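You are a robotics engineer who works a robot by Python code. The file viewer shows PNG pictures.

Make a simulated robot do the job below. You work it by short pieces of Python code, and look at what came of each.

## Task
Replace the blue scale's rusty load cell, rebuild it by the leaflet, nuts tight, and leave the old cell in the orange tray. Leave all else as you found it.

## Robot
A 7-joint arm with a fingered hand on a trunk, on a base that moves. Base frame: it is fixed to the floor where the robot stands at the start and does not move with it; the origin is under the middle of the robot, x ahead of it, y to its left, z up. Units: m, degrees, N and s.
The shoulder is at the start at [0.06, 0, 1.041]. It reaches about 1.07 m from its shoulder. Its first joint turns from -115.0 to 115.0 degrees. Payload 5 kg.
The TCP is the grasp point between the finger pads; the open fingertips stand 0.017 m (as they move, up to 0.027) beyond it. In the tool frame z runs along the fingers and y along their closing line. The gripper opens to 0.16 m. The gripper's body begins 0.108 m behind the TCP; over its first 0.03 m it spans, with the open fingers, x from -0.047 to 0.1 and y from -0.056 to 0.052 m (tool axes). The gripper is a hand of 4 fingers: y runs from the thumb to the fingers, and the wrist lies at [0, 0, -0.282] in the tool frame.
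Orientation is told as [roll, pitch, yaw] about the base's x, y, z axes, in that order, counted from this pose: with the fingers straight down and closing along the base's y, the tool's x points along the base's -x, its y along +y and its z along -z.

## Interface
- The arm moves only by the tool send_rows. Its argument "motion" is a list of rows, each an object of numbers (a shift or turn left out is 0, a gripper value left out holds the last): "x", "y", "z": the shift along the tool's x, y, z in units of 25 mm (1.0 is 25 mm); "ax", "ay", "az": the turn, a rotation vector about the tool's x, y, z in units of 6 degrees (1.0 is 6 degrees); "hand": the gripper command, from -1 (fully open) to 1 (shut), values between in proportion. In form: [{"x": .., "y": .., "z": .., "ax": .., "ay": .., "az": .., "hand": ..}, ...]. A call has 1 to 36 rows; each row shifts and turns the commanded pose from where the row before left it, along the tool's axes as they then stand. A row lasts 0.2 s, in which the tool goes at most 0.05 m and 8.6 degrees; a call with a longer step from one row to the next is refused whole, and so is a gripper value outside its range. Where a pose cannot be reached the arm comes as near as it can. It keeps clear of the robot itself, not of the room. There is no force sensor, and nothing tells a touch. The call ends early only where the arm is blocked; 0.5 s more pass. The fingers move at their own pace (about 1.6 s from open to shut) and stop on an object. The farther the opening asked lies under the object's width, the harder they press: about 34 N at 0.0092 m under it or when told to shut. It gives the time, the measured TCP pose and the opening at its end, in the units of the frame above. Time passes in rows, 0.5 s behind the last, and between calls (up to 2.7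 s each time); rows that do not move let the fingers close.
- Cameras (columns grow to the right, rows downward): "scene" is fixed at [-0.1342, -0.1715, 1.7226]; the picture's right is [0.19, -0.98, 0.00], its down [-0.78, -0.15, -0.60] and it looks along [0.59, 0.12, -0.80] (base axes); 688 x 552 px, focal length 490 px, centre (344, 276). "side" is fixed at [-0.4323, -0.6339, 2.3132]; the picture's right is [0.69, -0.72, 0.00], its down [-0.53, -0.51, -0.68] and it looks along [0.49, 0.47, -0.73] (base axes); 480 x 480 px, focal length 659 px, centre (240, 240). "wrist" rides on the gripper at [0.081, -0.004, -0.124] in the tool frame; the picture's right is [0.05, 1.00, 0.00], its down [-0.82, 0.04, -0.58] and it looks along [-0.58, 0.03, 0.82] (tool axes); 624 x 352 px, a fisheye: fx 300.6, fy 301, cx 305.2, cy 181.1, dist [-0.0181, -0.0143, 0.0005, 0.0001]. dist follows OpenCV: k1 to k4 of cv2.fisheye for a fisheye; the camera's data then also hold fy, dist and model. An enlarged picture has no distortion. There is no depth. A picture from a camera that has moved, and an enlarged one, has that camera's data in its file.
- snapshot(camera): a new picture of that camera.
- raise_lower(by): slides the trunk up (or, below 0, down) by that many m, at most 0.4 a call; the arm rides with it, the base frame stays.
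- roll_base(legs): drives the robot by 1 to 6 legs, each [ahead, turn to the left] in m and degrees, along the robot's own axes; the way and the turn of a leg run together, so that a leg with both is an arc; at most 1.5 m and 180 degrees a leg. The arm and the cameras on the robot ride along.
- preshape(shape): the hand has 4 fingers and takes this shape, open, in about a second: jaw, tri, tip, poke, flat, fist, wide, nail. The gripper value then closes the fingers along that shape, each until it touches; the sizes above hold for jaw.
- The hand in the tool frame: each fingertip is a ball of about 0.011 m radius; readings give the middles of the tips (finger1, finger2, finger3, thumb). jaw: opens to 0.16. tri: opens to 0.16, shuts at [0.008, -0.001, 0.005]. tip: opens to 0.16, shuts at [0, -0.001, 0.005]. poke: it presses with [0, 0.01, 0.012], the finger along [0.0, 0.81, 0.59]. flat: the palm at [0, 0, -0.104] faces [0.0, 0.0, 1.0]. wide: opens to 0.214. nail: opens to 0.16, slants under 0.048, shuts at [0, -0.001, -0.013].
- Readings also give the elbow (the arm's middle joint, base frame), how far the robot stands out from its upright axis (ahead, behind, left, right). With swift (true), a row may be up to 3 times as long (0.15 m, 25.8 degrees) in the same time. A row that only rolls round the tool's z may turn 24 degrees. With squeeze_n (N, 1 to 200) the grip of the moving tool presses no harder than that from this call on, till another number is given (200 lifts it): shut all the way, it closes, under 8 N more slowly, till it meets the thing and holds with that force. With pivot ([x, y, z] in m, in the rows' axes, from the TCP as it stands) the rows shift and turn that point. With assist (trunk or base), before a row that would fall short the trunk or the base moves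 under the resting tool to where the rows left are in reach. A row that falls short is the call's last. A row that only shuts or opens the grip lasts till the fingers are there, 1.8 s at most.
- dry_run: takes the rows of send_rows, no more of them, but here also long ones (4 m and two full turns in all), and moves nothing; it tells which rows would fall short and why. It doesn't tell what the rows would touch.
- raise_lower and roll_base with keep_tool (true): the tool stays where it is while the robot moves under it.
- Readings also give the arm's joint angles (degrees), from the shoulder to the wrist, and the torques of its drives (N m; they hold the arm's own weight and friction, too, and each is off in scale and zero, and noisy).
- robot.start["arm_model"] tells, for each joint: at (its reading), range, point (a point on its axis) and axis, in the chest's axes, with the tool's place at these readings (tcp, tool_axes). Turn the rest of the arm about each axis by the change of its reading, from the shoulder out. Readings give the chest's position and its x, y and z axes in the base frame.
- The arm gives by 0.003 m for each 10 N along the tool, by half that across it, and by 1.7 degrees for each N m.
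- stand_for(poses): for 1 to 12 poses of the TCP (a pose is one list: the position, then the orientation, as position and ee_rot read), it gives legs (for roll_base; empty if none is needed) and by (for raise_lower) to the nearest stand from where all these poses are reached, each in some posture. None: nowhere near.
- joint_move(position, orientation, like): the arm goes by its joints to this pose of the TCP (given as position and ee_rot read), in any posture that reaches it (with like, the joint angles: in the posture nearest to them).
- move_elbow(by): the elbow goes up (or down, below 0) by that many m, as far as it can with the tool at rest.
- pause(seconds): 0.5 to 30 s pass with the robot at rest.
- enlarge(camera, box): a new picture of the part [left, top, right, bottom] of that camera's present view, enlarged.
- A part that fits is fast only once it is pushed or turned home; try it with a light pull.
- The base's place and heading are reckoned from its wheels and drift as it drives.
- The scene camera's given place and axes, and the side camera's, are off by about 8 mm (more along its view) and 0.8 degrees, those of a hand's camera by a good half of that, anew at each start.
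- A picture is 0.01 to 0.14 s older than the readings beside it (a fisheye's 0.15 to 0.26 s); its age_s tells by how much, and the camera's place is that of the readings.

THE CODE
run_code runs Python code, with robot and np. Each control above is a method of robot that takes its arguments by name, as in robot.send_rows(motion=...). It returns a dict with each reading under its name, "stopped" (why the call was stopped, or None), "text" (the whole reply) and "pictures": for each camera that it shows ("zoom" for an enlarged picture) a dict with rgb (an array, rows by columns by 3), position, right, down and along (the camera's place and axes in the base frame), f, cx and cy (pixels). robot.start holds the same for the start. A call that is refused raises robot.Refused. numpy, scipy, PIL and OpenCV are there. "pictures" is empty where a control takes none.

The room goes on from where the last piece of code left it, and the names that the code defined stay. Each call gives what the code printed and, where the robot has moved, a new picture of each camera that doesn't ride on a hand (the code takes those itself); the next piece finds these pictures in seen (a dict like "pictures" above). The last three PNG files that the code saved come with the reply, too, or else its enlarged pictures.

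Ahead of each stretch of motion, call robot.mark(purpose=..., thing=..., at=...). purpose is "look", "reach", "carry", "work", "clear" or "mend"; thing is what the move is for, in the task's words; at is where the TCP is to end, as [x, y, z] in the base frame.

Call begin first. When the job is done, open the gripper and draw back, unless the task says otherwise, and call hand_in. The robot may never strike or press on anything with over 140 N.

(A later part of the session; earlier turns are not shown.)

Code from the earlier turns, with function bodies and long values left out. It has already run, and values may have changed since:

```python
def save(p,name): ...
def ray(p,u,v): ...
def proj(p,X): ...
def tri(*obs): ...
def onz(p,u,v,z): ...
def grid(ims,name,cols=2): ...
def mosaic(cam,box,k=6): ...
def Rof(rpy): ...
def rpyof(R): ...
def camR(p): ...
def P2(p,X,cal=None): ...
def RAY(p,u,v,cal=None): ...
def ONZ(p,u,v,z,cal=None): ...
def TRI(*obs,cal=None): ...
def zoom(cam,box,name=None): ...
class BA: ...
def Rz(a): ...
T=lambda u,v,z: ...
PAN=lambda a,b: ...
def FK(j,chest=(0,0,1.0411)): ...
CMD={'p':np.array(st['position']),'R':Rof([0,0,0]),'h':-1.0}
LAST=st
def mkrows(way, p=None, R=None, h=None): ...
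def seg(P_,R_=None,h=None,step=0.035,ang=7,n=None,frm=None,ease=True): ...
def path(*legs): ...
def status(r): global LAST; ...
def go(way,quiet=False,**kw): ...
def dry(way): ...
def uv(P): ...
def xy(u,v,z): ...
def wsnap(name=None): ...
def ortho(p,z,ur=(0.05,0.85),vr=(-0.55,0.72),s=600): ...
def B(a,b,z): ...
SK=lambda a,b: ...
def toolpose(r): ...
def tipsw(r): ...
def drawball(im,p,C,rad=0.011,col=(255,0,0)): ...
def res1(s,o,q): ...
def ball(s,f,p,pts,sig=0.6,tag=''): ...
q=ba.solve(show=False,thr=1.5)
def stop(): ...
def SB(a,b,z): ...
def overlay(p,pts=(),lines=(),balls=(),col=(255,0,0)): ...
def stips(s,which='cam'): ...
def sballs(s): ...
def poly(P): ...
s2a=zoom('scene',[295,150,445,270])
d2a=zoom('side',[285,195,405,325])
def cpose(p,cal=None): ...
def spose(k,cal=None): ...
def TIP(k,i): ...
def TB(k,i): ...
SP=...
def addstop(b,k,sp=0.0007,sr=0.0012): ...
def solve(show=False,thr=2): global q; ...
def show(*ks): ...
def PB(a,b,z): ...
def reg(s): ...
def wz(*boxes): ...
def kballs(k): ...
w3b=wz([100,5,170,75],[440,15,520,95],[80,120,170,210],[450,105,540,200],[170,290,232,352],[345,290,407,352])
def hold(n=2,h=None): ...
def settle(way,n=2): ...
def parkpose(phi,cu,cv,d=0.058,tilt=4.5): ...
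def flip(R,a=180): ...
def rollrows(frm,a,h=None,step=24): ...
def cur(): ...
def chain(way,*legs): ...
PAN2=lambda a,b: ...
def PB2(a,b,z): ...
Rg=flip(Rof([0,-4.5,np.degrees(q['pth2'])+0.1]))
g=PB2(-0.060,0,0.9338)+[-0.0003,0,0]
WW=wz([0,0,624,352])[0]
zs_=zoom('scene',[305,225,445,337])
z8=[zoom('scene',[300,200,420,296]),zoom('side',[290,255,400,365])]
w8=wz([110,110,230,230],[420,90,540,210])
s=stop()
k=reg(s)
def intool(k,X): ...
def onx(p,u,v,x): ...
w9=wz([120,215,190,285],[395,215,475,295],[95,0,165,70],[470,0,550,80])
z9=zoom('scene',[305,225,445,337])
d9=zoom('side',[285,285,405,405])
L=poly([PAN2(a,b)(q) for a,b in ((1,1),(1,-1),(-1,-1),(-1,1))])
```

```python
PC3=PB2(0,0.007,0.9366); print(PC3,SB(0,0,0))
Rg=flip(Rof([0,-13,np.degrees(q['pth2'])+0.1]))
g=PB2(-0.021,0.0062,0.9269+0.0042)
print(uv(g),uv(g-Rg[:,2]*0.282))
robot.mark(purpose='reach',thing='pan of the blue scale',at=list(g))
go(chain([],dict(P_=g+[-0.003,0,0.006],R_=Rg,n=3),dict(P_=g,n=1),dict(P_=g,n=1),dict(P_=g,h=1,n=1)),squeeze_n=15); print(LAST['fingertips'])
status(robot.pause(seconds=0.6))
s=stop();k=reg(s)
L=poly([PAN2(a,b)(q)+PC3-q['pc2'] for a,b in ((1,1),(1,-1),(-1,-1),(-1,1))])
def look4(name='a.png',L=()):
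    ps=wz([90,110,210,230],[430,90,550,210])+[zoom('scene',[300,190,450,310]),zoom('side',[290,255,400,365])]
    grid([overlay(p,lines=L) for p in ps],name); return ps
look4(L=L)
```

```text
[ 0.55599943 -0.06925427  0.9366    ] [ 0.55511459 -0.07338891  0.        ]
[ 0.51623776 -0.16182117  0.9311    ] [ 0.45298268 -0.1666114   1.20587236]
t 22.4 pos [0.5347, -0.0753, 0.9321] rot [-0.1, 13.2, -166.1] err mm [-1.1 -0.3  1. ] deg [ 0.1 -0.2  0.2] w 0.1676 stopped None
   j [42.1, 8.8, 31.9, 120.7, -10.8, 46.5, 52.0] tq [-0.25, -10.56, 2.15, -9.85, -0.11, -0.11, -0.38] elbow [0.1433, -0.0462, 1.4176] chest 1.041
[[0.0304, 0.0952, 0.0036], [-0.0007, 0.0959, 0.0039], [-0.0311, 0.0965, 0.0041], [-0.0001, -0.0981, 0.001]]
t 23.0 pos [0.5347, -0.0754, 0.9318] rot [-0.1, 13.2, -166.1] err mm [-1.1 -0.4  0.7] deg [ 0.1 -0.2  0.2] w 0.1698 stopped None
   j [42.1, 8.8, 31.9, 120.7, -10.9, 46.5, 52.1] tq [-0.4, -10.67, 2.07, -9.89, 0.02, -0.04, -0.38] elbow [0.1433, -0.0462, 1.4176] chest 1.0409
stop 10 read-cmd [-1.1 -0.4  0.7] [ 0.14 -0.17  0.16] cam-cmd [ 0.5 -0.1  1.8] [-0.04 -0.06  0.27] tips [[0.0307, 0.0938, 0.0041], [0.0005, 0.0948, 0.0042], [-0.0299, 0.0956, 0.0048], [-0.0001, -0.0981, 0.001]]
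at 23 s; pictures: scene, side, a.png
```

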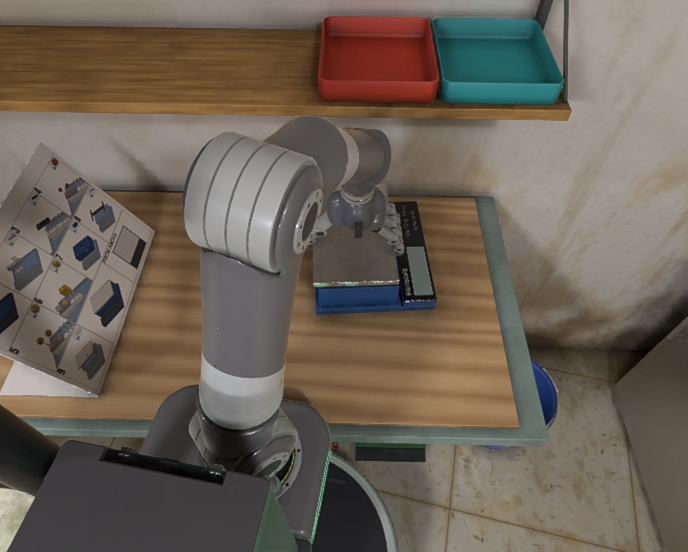

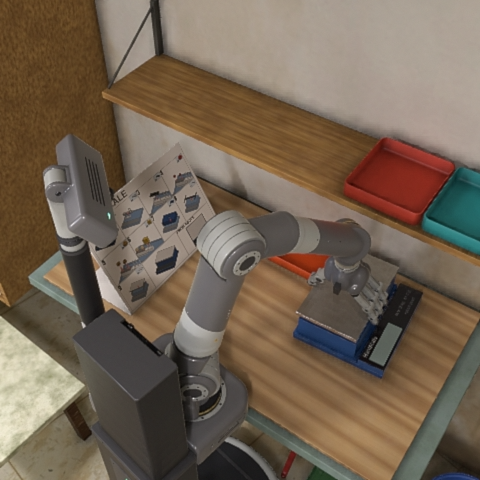

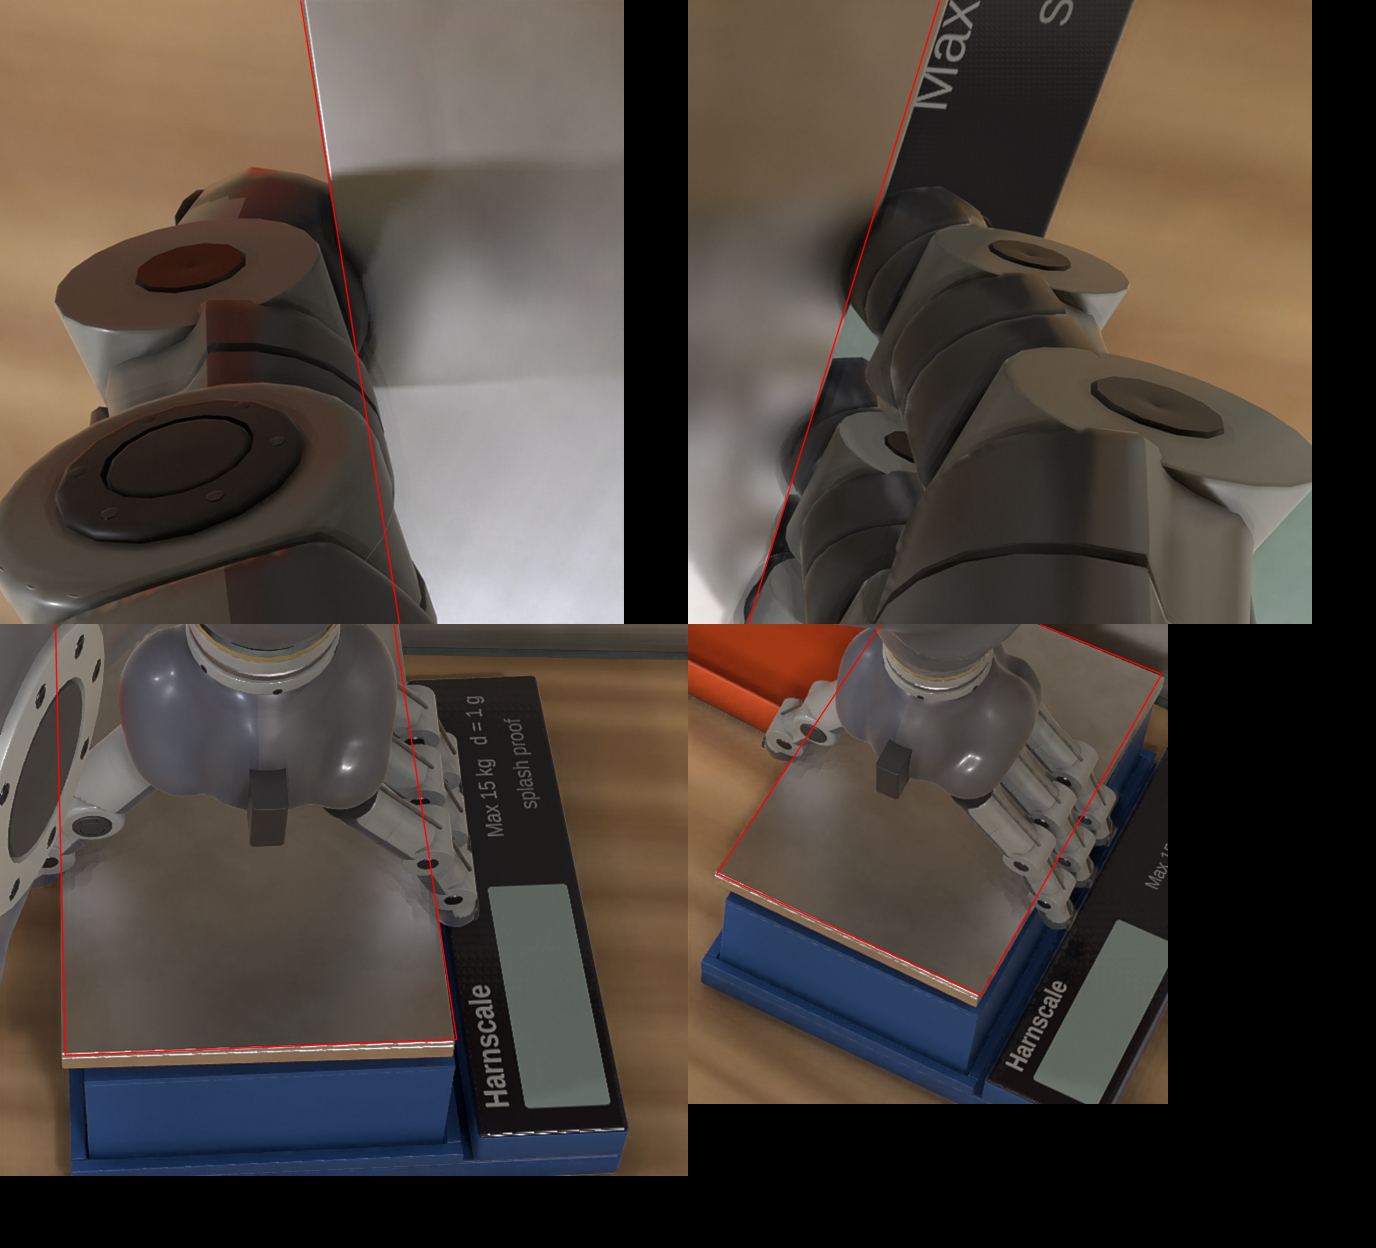

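```python
GP_PAN=(CMD['p'].copy(),CMD['R'].copy())
robot.mark(purpose='carry',thing='pan of the blue scale',at=list(g+[0,0,0.005]))
go(settle(path(dict(P_=g+[0,0,0.005],n=3))))
s=stop();k=reg(s)
L=poly([PAN2(a,b)(q)+PC3-q['pc2']+[0,0,0.005] for a,b in ((1,1),(1,-1),(-1,-1),(-1,1))])
look4(L=L)
```

```text
t 24.1 pos [0.5363, -0.0757, 0.9357] rot [-0.1, 13.0, -166.2] err mm [ 0.5 -0.7 -0.4] deg [0.1 0.  0.1] w 0.1684 stopped None
   j [42.2, 8.6, 31.9, 120.3, -10.7, 47.2, 51.6] tq [-0.28, -11.83, 2.2, -11.53, 0.06, -0.45, -0.4] elbow [0.1386, -0.0454, 1.418] chest 1.0409
stop 11 read-cmd [ 0.5 -0.7 -0.4] [0.09 0.02 0.06] cam-cmd [ 0.1 -0.4 -0.9] [ 0.15 -0.02  0.26] tips [[0.0307, 0.0938, 0.0041], [-0.0003, 0.094, 0.0034], [-0.0299, 0.0956, 0.0048], [0.0007, -0.0964, 0.0022]]
at 24 s; pictures: scene, side, a.png
```

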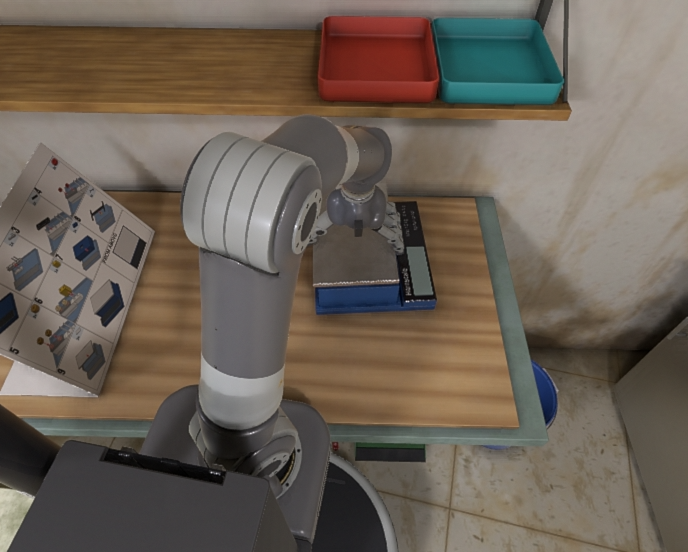

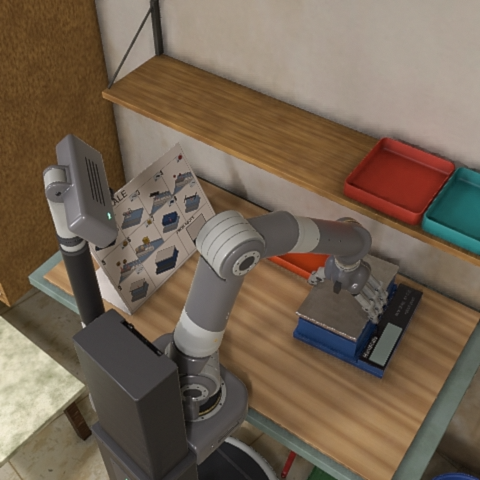

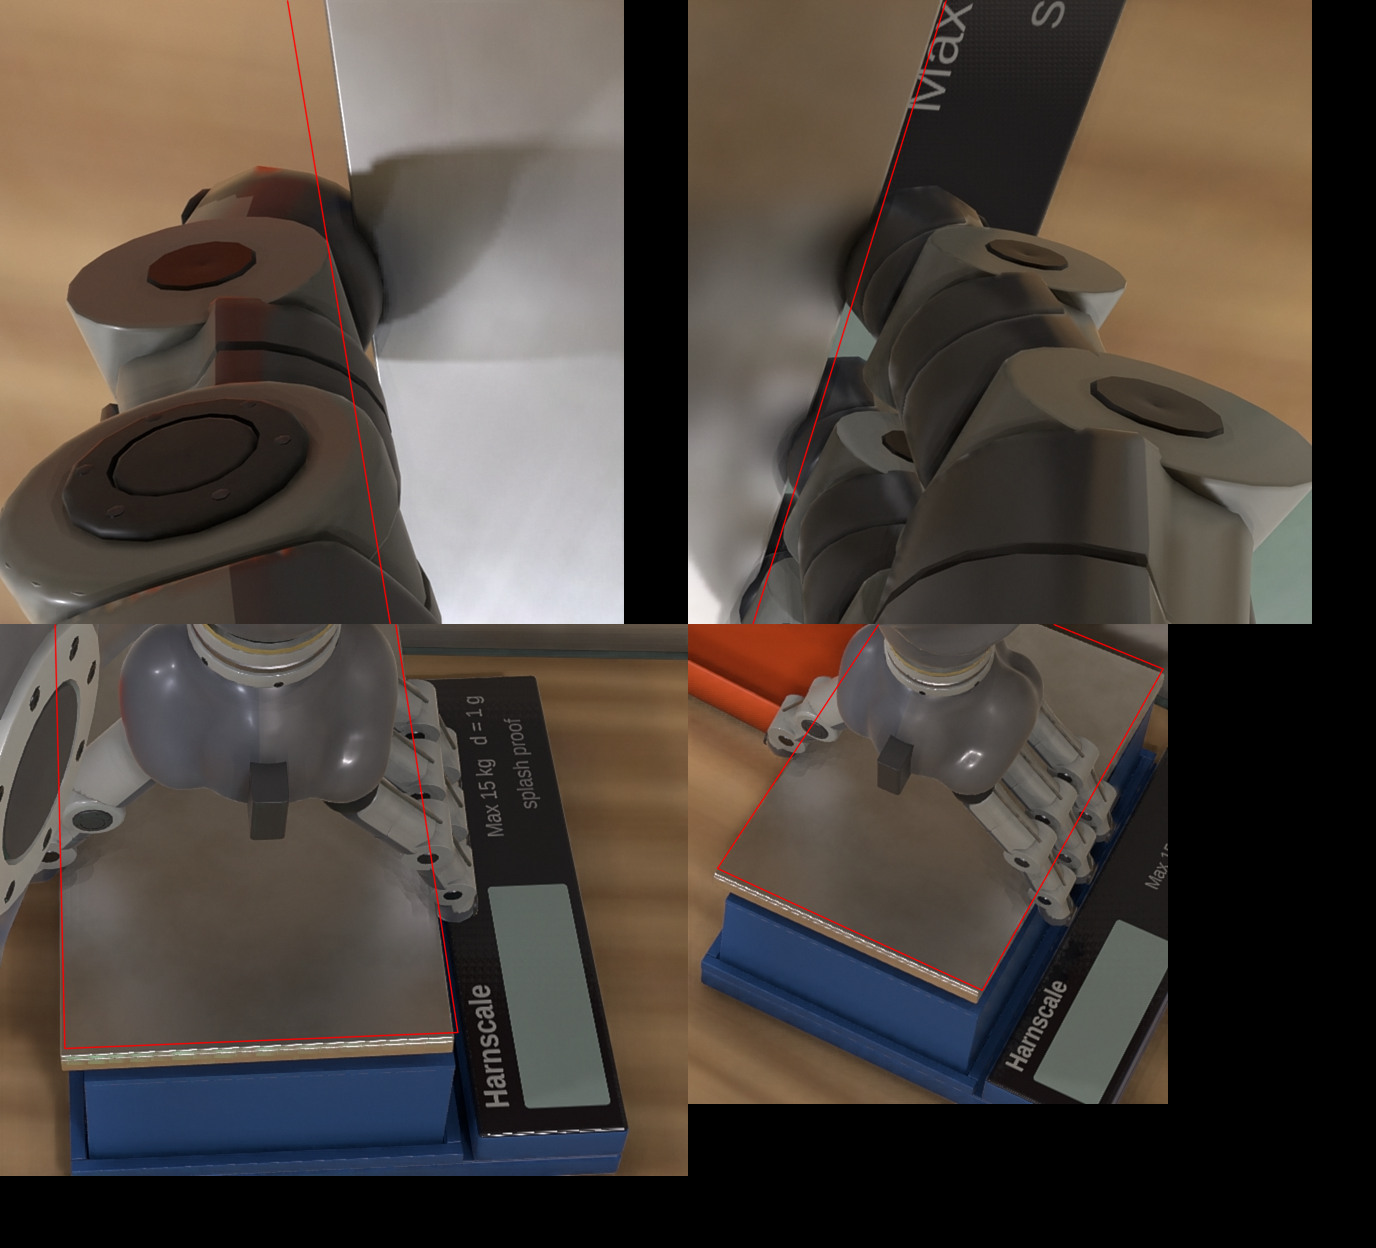

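```python
ps=wz([90,110,210,230],[430,90,550,210])
print('thumb DIP',onx(ps[0],201,265,0.012),'PIP',onx(ps[0],186,455,0.013),SP[k]['tips'][3])
print('f1 DIP',onx(ps[1],338,255,0.041),'PIP',onx(ps[1],469,406,0.042),SP[k]['tips'][0])
WW=wz([0,0,624,352])[0]
z1=zoom('scene',[300,255,420,320]); z2=zoom('side',[290,305,375,360]); z3=zoom('side',[365,245,425,305])
grid([overlay(p,lines=L) for p in (WW,z1,z2,z3)],'a.png')
```

```text
thumb DIP [ 0.012  -0.0922 -0.0188] PIP [ 0.013  -0.0731 -0.0527] [ 0.0007 -0.0964  0.0022]
f1 DIP [ 0.041   0.0886 -0.0203] PIP [ 0.042   0.0737 -0.0589] [0.0307 0.0938 0.0041]
at 24 s; pictures: a.png
```

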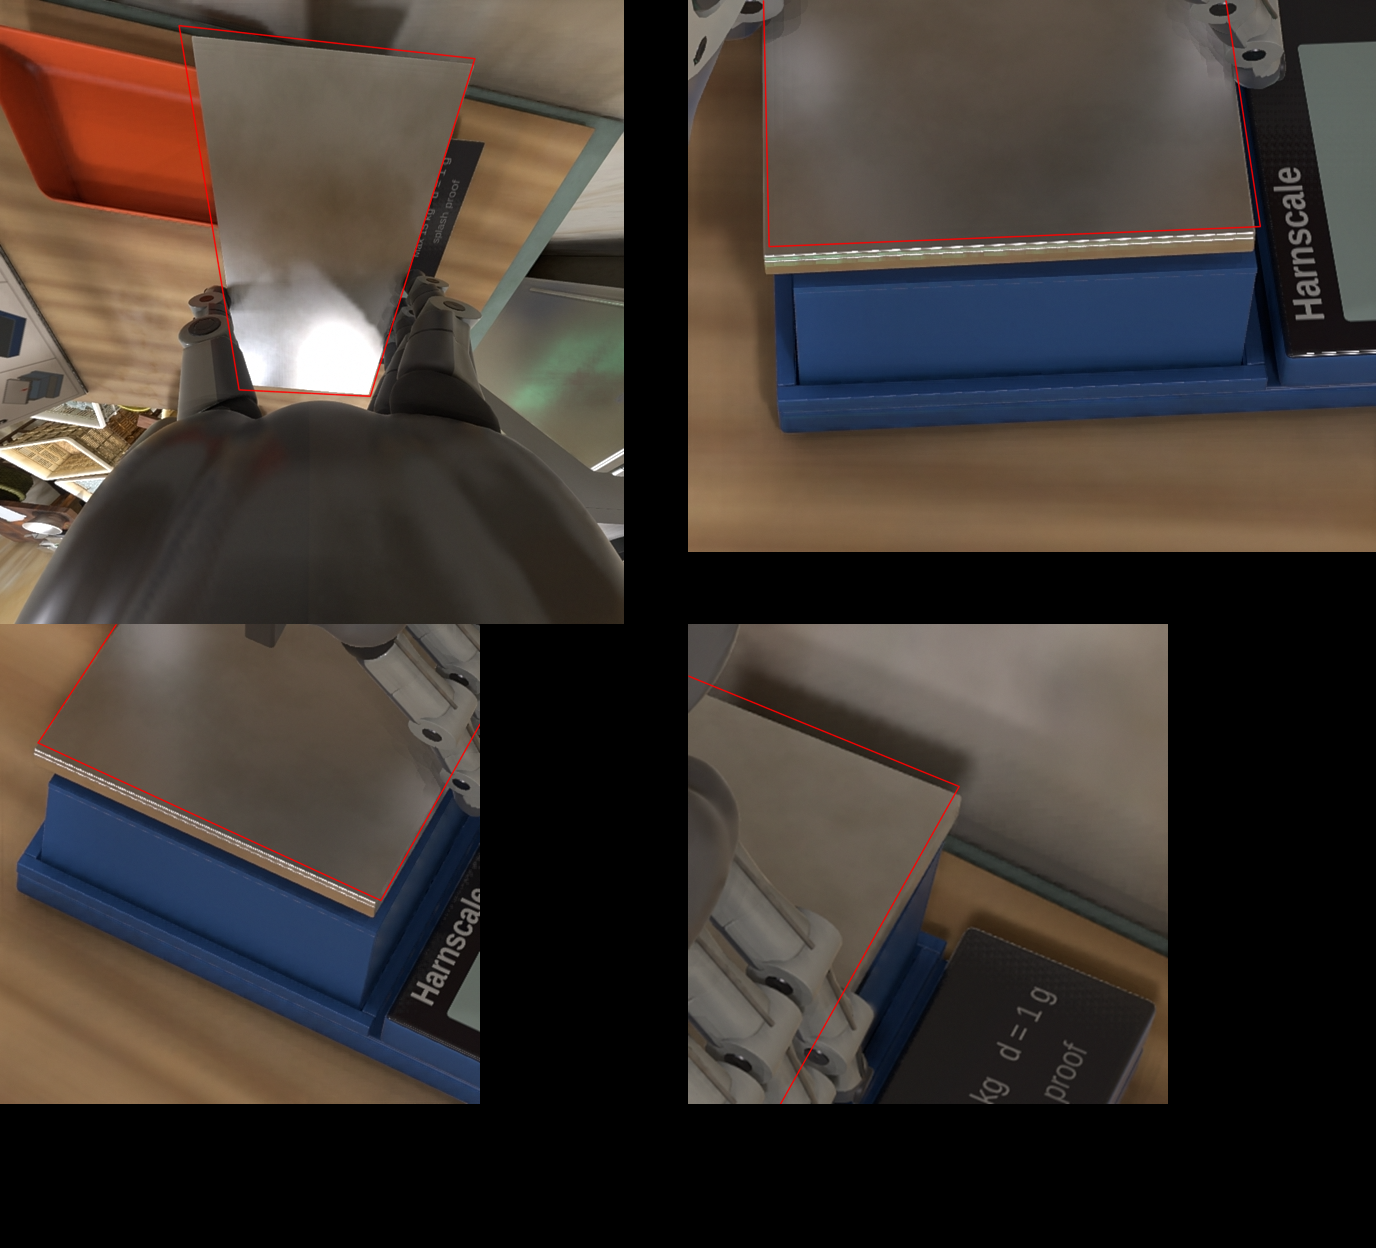

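```python
robot.mark(purpose='carry',thing='pan of the blue scale',at=list(g+[0,0,0.009]))
go(settle(path(dict(P_=g+[0,0,0.009],n=2))))
s=stop();k=reg(s)
L=poly([PAN2(a,b)(q)+PC3-q['pc2']+[0,0,0.005] for a,b in ((1,1),(1,-1),(-1,-1),(-1,1))])
look4(L=L)
```

```text
t 25.1 pos [0.5355, -0.077, 0.942] rot [-0.8, 13.0, -166.3] err mm [-0.3 -2.   1.9] deg [0.8 0.2 0.1] w 0.1643 stopped None
   j [42.7, 8.3, 31.9, 119.7, -9.8, 48.5, 50.1] tq [-1.12, -9.88, 3.14, -9.92, 0.0, -0.24, -0.5] elbow [0.1408, -0.0416, 1.4207] chest 1.041
stop 12 read-cmd [-0.3 -2.   1.9] [0.76 0.19 0.11] cam-cmd [1.1 0.2 1.8] [0.74 0.03 0.25] tips [[0.0297, 0.0919, 0.0045], [0.0001, 0.0927, 0.0044], [-0.0299, 0.0931, 0.005], [-0.0003, -0.0951, 0.003]]
at 25 s; pictures: scene, side, a.png
```

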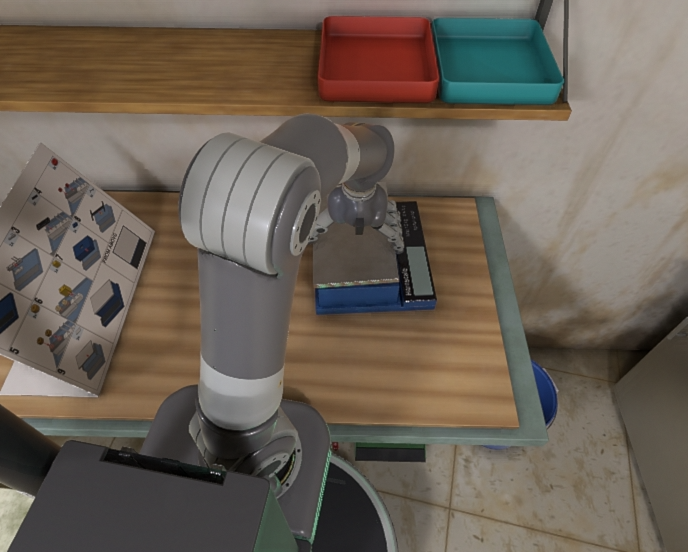

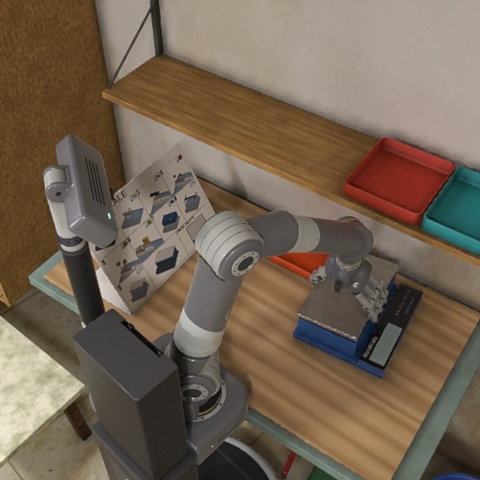

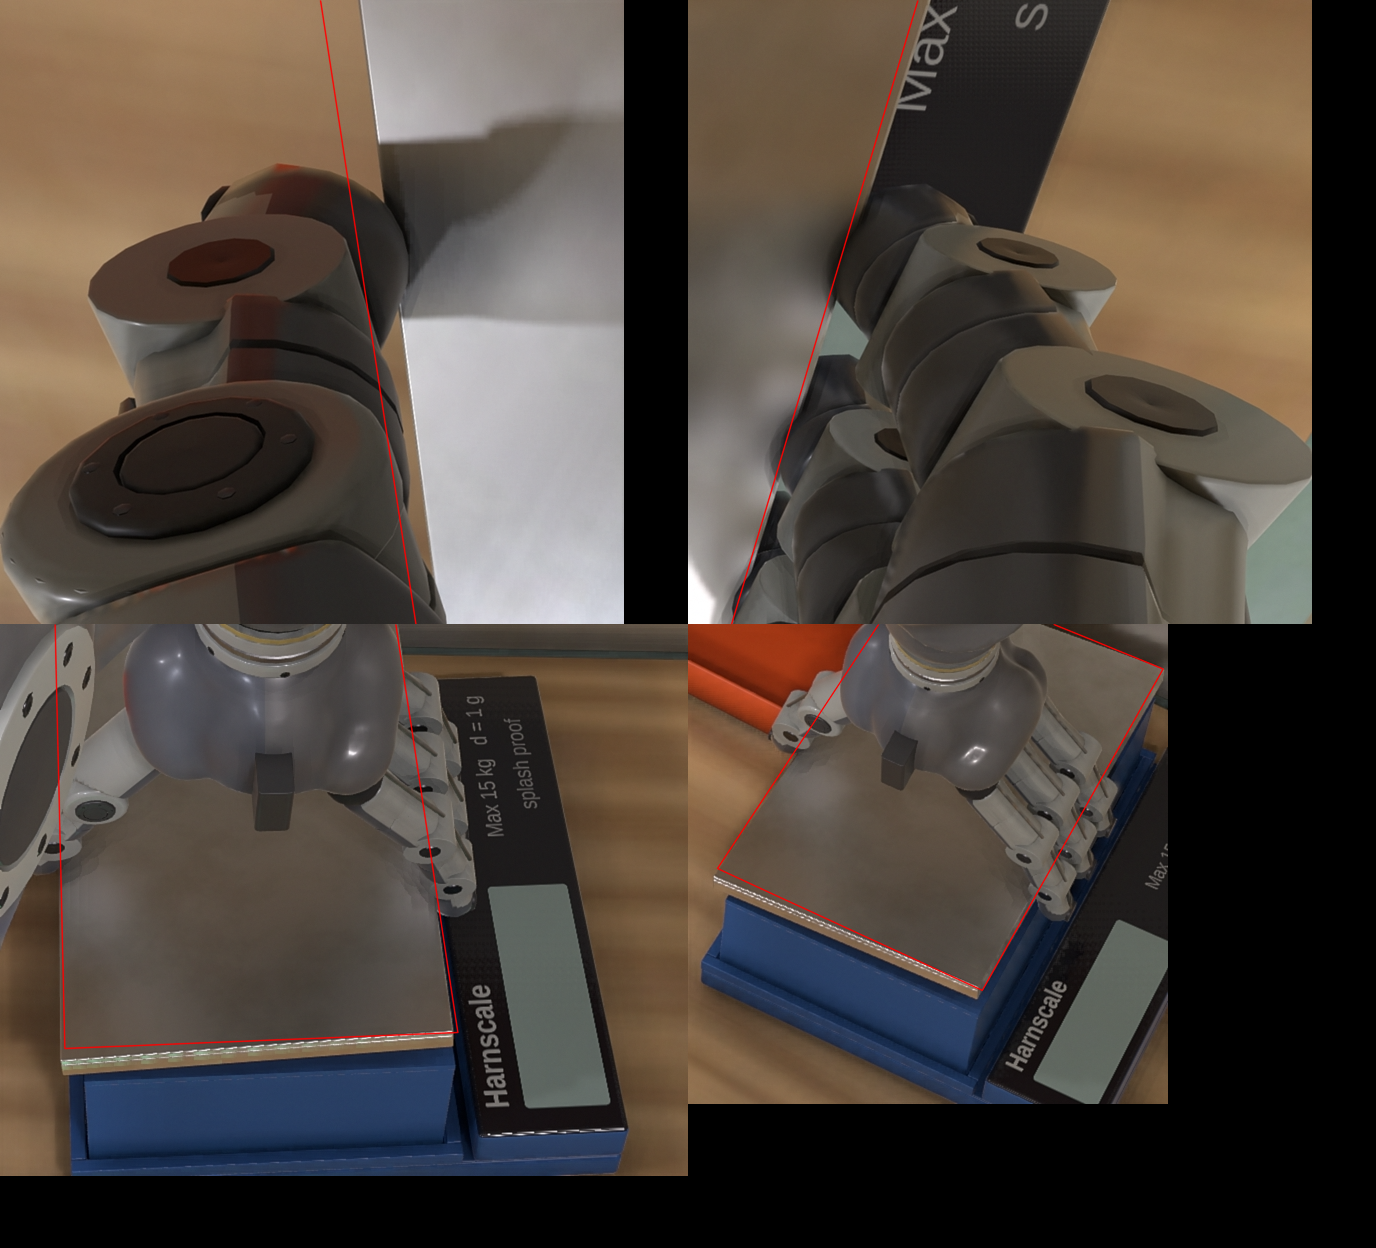

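```python
pA=wz([90,110,210,230])[0]
status(robot.pause(seconds=1.0)); print(LAST['fingertips'])
pB=wz([90,110,210,230])[0]
grid([pA['rgb'],pB['rgb']],'a.png')
```

```text
t 26.1 pos [0.5356, -0.0773, 0.9421] rot [-0.9, 13.1, -166.4] err mm [-0.2 -2.3  2. ] deg [0.9 0.1 0. ] w 0.1643 stopped None
   j [42.7, 8.3, 31.9, 119.7, -9.8, 48.5, 50.0] tq [-1.75, -10.6, 3.07, -9.7, 0.0, -0.19, -0.47] elbow [0.1408, -0.0416, 1.4207] chest 1.0409
[[0.0297, 0.0919, 0.0045], [0.0005, 0.0924, 0.0049], [-0.0295, 0.0932, 0.0061], [-0.0003, -0.0951, 0.003]]
at 26 s; pictures: scene, side, a.png
```

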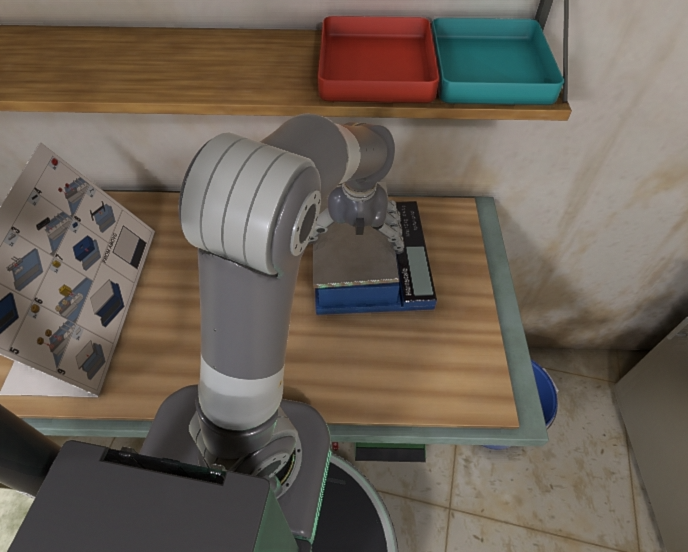

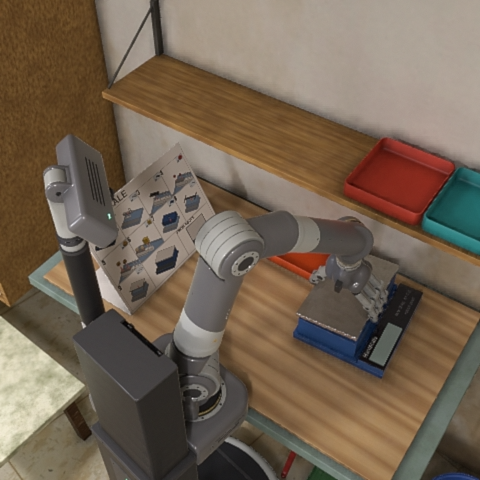

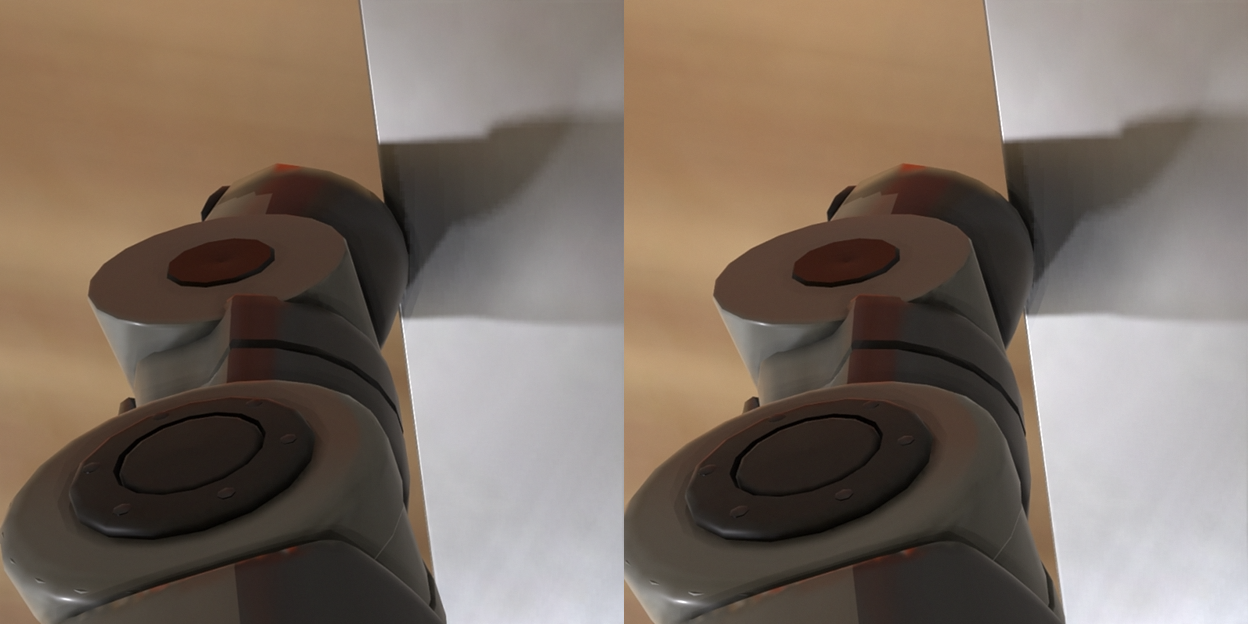

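```python
robot.mark(purpose='mend',thing='pan of the blue scale',at=list(CMD['p']))
Rg=flip(Rof([0,-18,np.degrees(q['pth2'])+0.1]))
g=PB2(0.004,0.0068,0.9366-0.0138+0.0038)
print(uv(g),uv(g-Rg[:,2]*0.282))
go(settle(chain([],dict(P_=CMD['p'],h=-0.8,n=1),dict(P_=g,R_=Rg,n=3)),2),squeeze_n=200)
s=stop();k=reg(s)
L=poly([PAN2(a,b)(q)+PC3-q['pc2'] for a,b in ((1,1),(1,-1),(-1,-1),(-1,1))])
WW=wz([0,0,624,352])[0]; save(dict(rgb=overlay(WW,lines=L)),'b.png')
look4(L=L)
```

```text
[ 0.54112537 -0.1593785   0.9266    ] [ 0.45423138 -0.16595888  1.19479794]
t 28.3 pos [0.5596, -0.0672, 0.9272] rot [0.2, 17.6, -166.1] err mm [-0.3  1.3  0.6] deg [-0.3  0.3  0.1] w 0.1923 stopped None
   j [41.5, 10.5, 32.1, 121.0, -7.4, 39.4, 53.2] tq [0.01, -12.42, 2.41, -10.48, 0.02, -0.45, -0.41] elbow [0.1512, -0.0544, 1.4157] chest 1.0409
stop 13 read-cmd [-0.3  1.3  0.6] [-0.28  0.34  0.07] cam-cmd [-0.1  0.2 -0.8] [-0.26  0.23  0.29] tips [[0.0303, 0.1067, -0.0049], [0.0003, 0.107, -0.0047], [-0.03, 0.1076, -0.0038], [0.0007, -0.1086, -0.0065]]
at 28 s; pictures: scene, side, b.png, a.png
```

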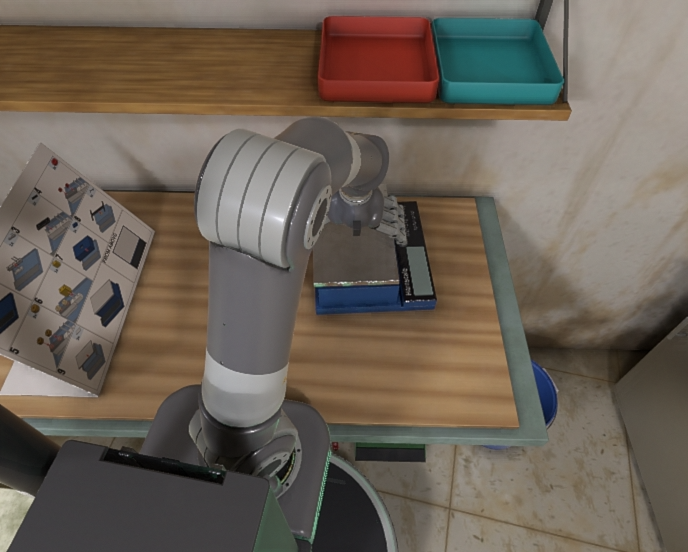

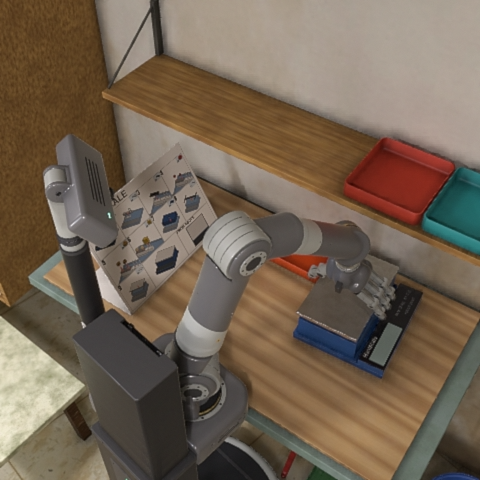

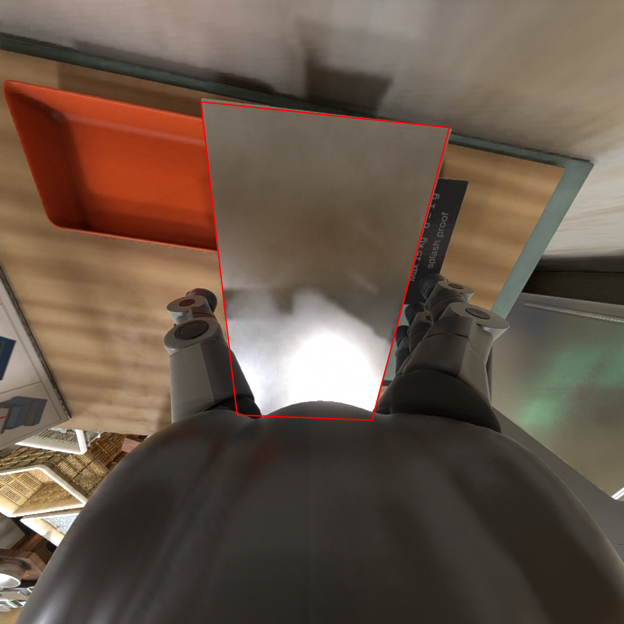

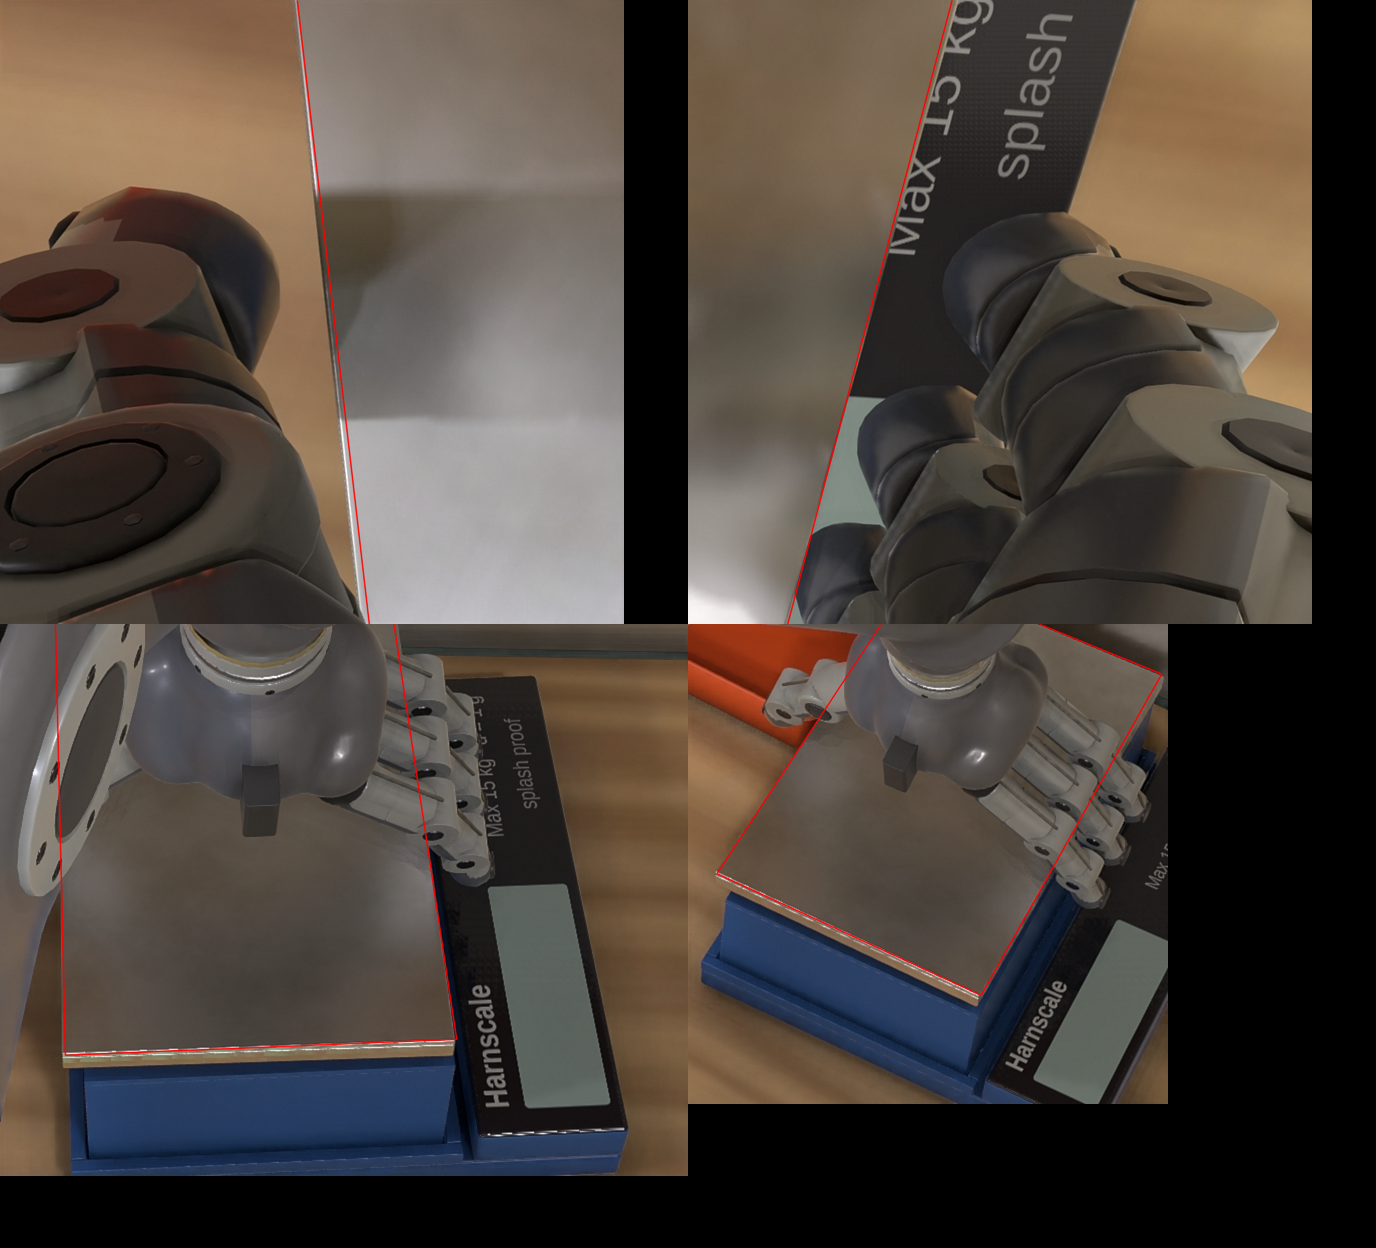

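```python
robot.mark(purpose='reach',thing='pan of the blue scale',at=list(g))
go(settle(chain([],dict(P_=g,h=1,n=1)),2)); print(LAST['fingertips'])
pA=wz([90,110,210,230],[430,90,550,210])
GP_PAN=(CMD['p'].copy(),CMD['R'].copy())
robot.mark(purpose='carry',thing='pan of the blue scale',at=list(g+[0,0,0.006]))
go(settle(path(dict(P_=g+[0,0,0.006],n=3))))
s=stop();k=reg(s)
grid([p['rgb'] for p in pA],'b.png')
ps=look4(L=L)
```

```text
t 30.6 pos [0.5602, -0.0691, 0.9284] rot [0.2, 17.5, -166.0] err mm [ 0.3 -0.6  1.8] deg [-0.3  0.4  0.2] w 0.1655 stopped None
   j [41.6, 10.4, 32.1, 120.8, -7.5, 39.8, 53.0] tq [-1.24, -9.62, 3.06, -8.62, 0.21, 0.23, -0.34] elbow [0.1498, -0.0526, 1.4135] chest 1.0409
[[0.0298, 0.093, 0.0041], [-0.0004, 0.0939, 0.0026], [-0.0302, 0.0968, 0.0021], [0.0004, -0.0973, 0.0005]]
t 31.6 pos [0.5596, -0.0675, 0.9307] rot [0.3, 17.8, -166.0] err mm [-0.3  1.  -1.9] deg [-0.3  0.1  0.1] w 0.1654 stopped None
   j [41.9, 9.8, 32.2, 120.9, -6.7, 40.1, 52.2] tq [-1.47, -12.65, 3.7, -12.35, 0.58, -0.24, -0.37] elbow [0.1473, -0.0501, 1.4186] chest 1.0409
stop 14 read-cmd [-0.3  1.  -1.9] [-0.33  0.13  0.14] cam-cmd [-0.5  0.2 -0.9] [-0.22  0.05  0.28] tips [[0.0298, 0.093, 0.0041], [-0.0001, 0.0942, 0.0031], [-0.03, 0.0947, 0.003], [0.0004, -0.0973, 0.0005]]
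at 32 s; pictures: scene, side, b.png, a.png
```

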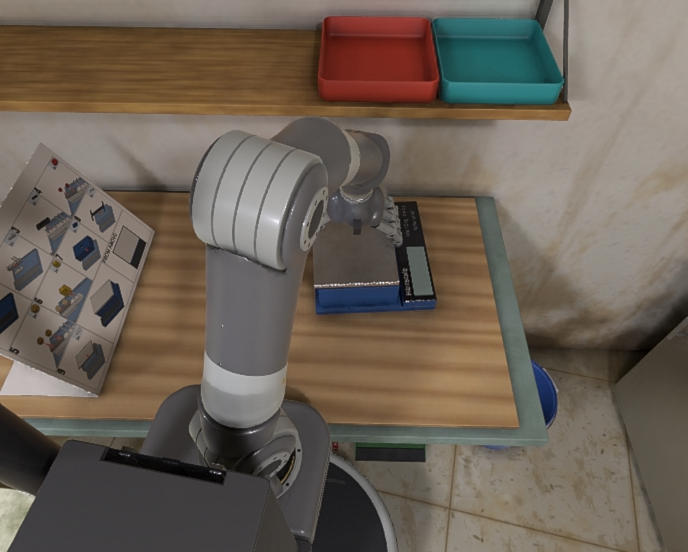

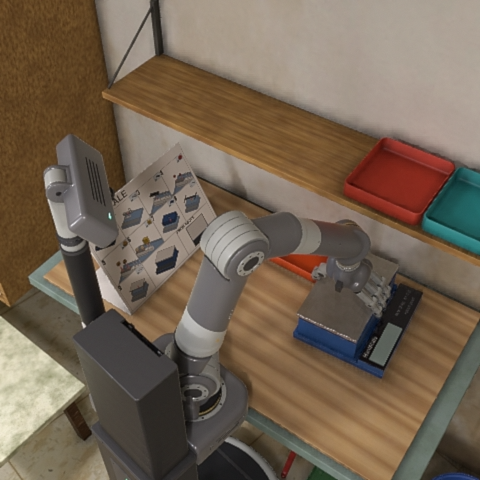

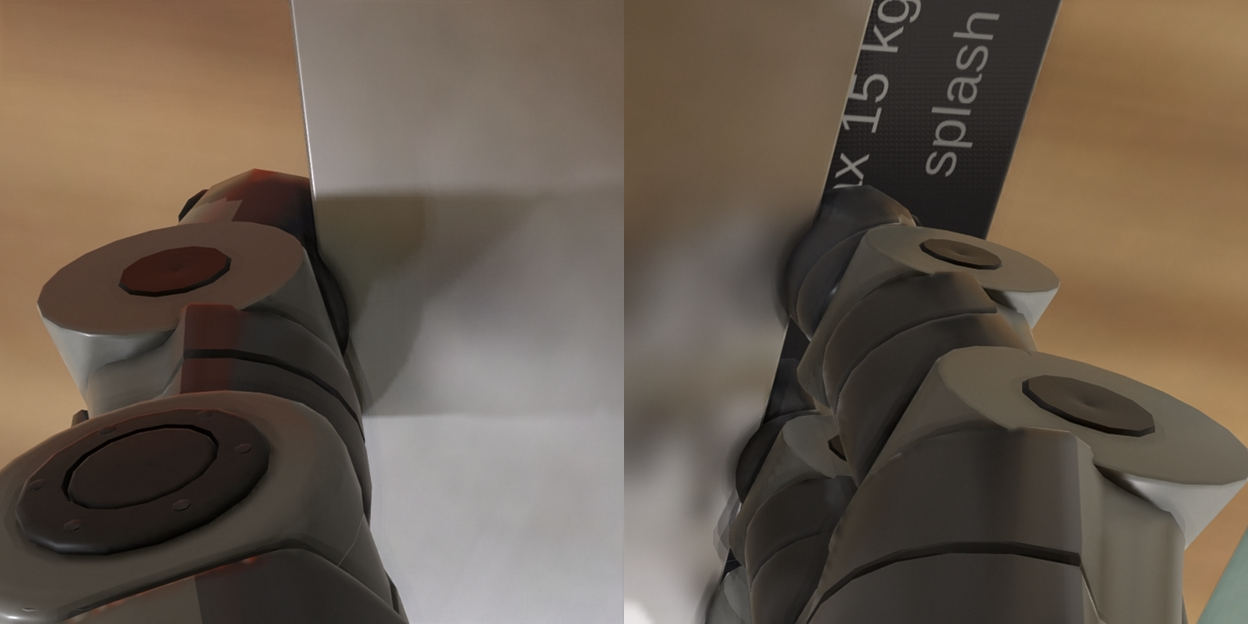

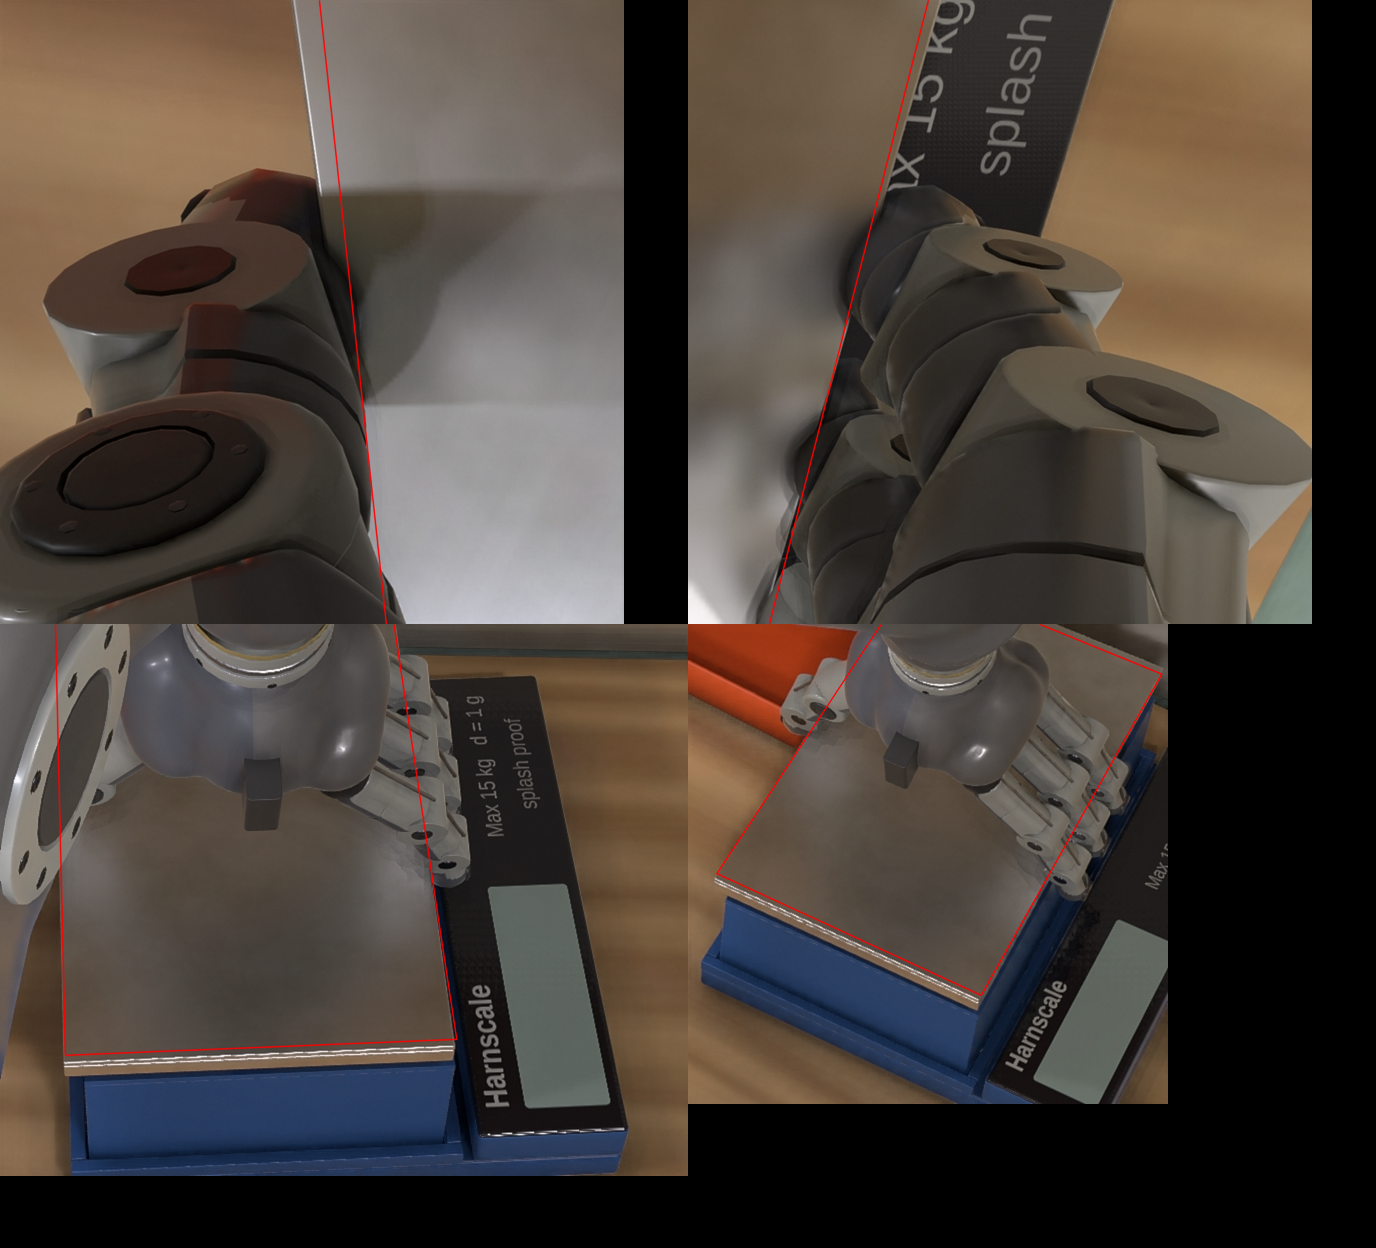

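```python
robot.mark(purpose='carry',thing='pan of the blue scale',at=list(g+[0,0,0.012]))
go(settle(path(dict(P_=g+[0,0,0.012],n=3))))
s=stop();k=reg(s)
WW=wz([0,0,624,352])[0]; save(dict(rgb=overlay(WW,lines=L)),'b.png')
ps=look4(L=L)
```

```text
t 33.1 pos [0.5629, -0.0754, 0.9461] rot [-2.5, 18.1, -167.3] err mm [ 3.  -6.9  7.5] deg [ 2.3  0.4 -0.3] w 0.1517 stopped None
   j [44.1, 9.6, 32.5, 118.7, -3.7, 44.1, 47.2] tq [-9.38, -4.57, 10.24, -0.63, 0.94, 1.76, -0.86] elbow [0.1454, -0.0515, 1.419] chest 1.0413
stop 15 read-cmd [ 3.  -6.9  7.5] [ 2.34  0.45 -0.29] cam-cmd [ 2.  -6.4  8.4] [ 2.38  0.23 -0.07] tips [[0.0294, 0.0828, 0.0065], [0.0001, 0.0836, 0.0072], [-0.0298, 0.0839, 0.0069], [0.0001, -0.0841, 0.007]]
at 33 s; pictures: scene, side, b.png, a.png
```

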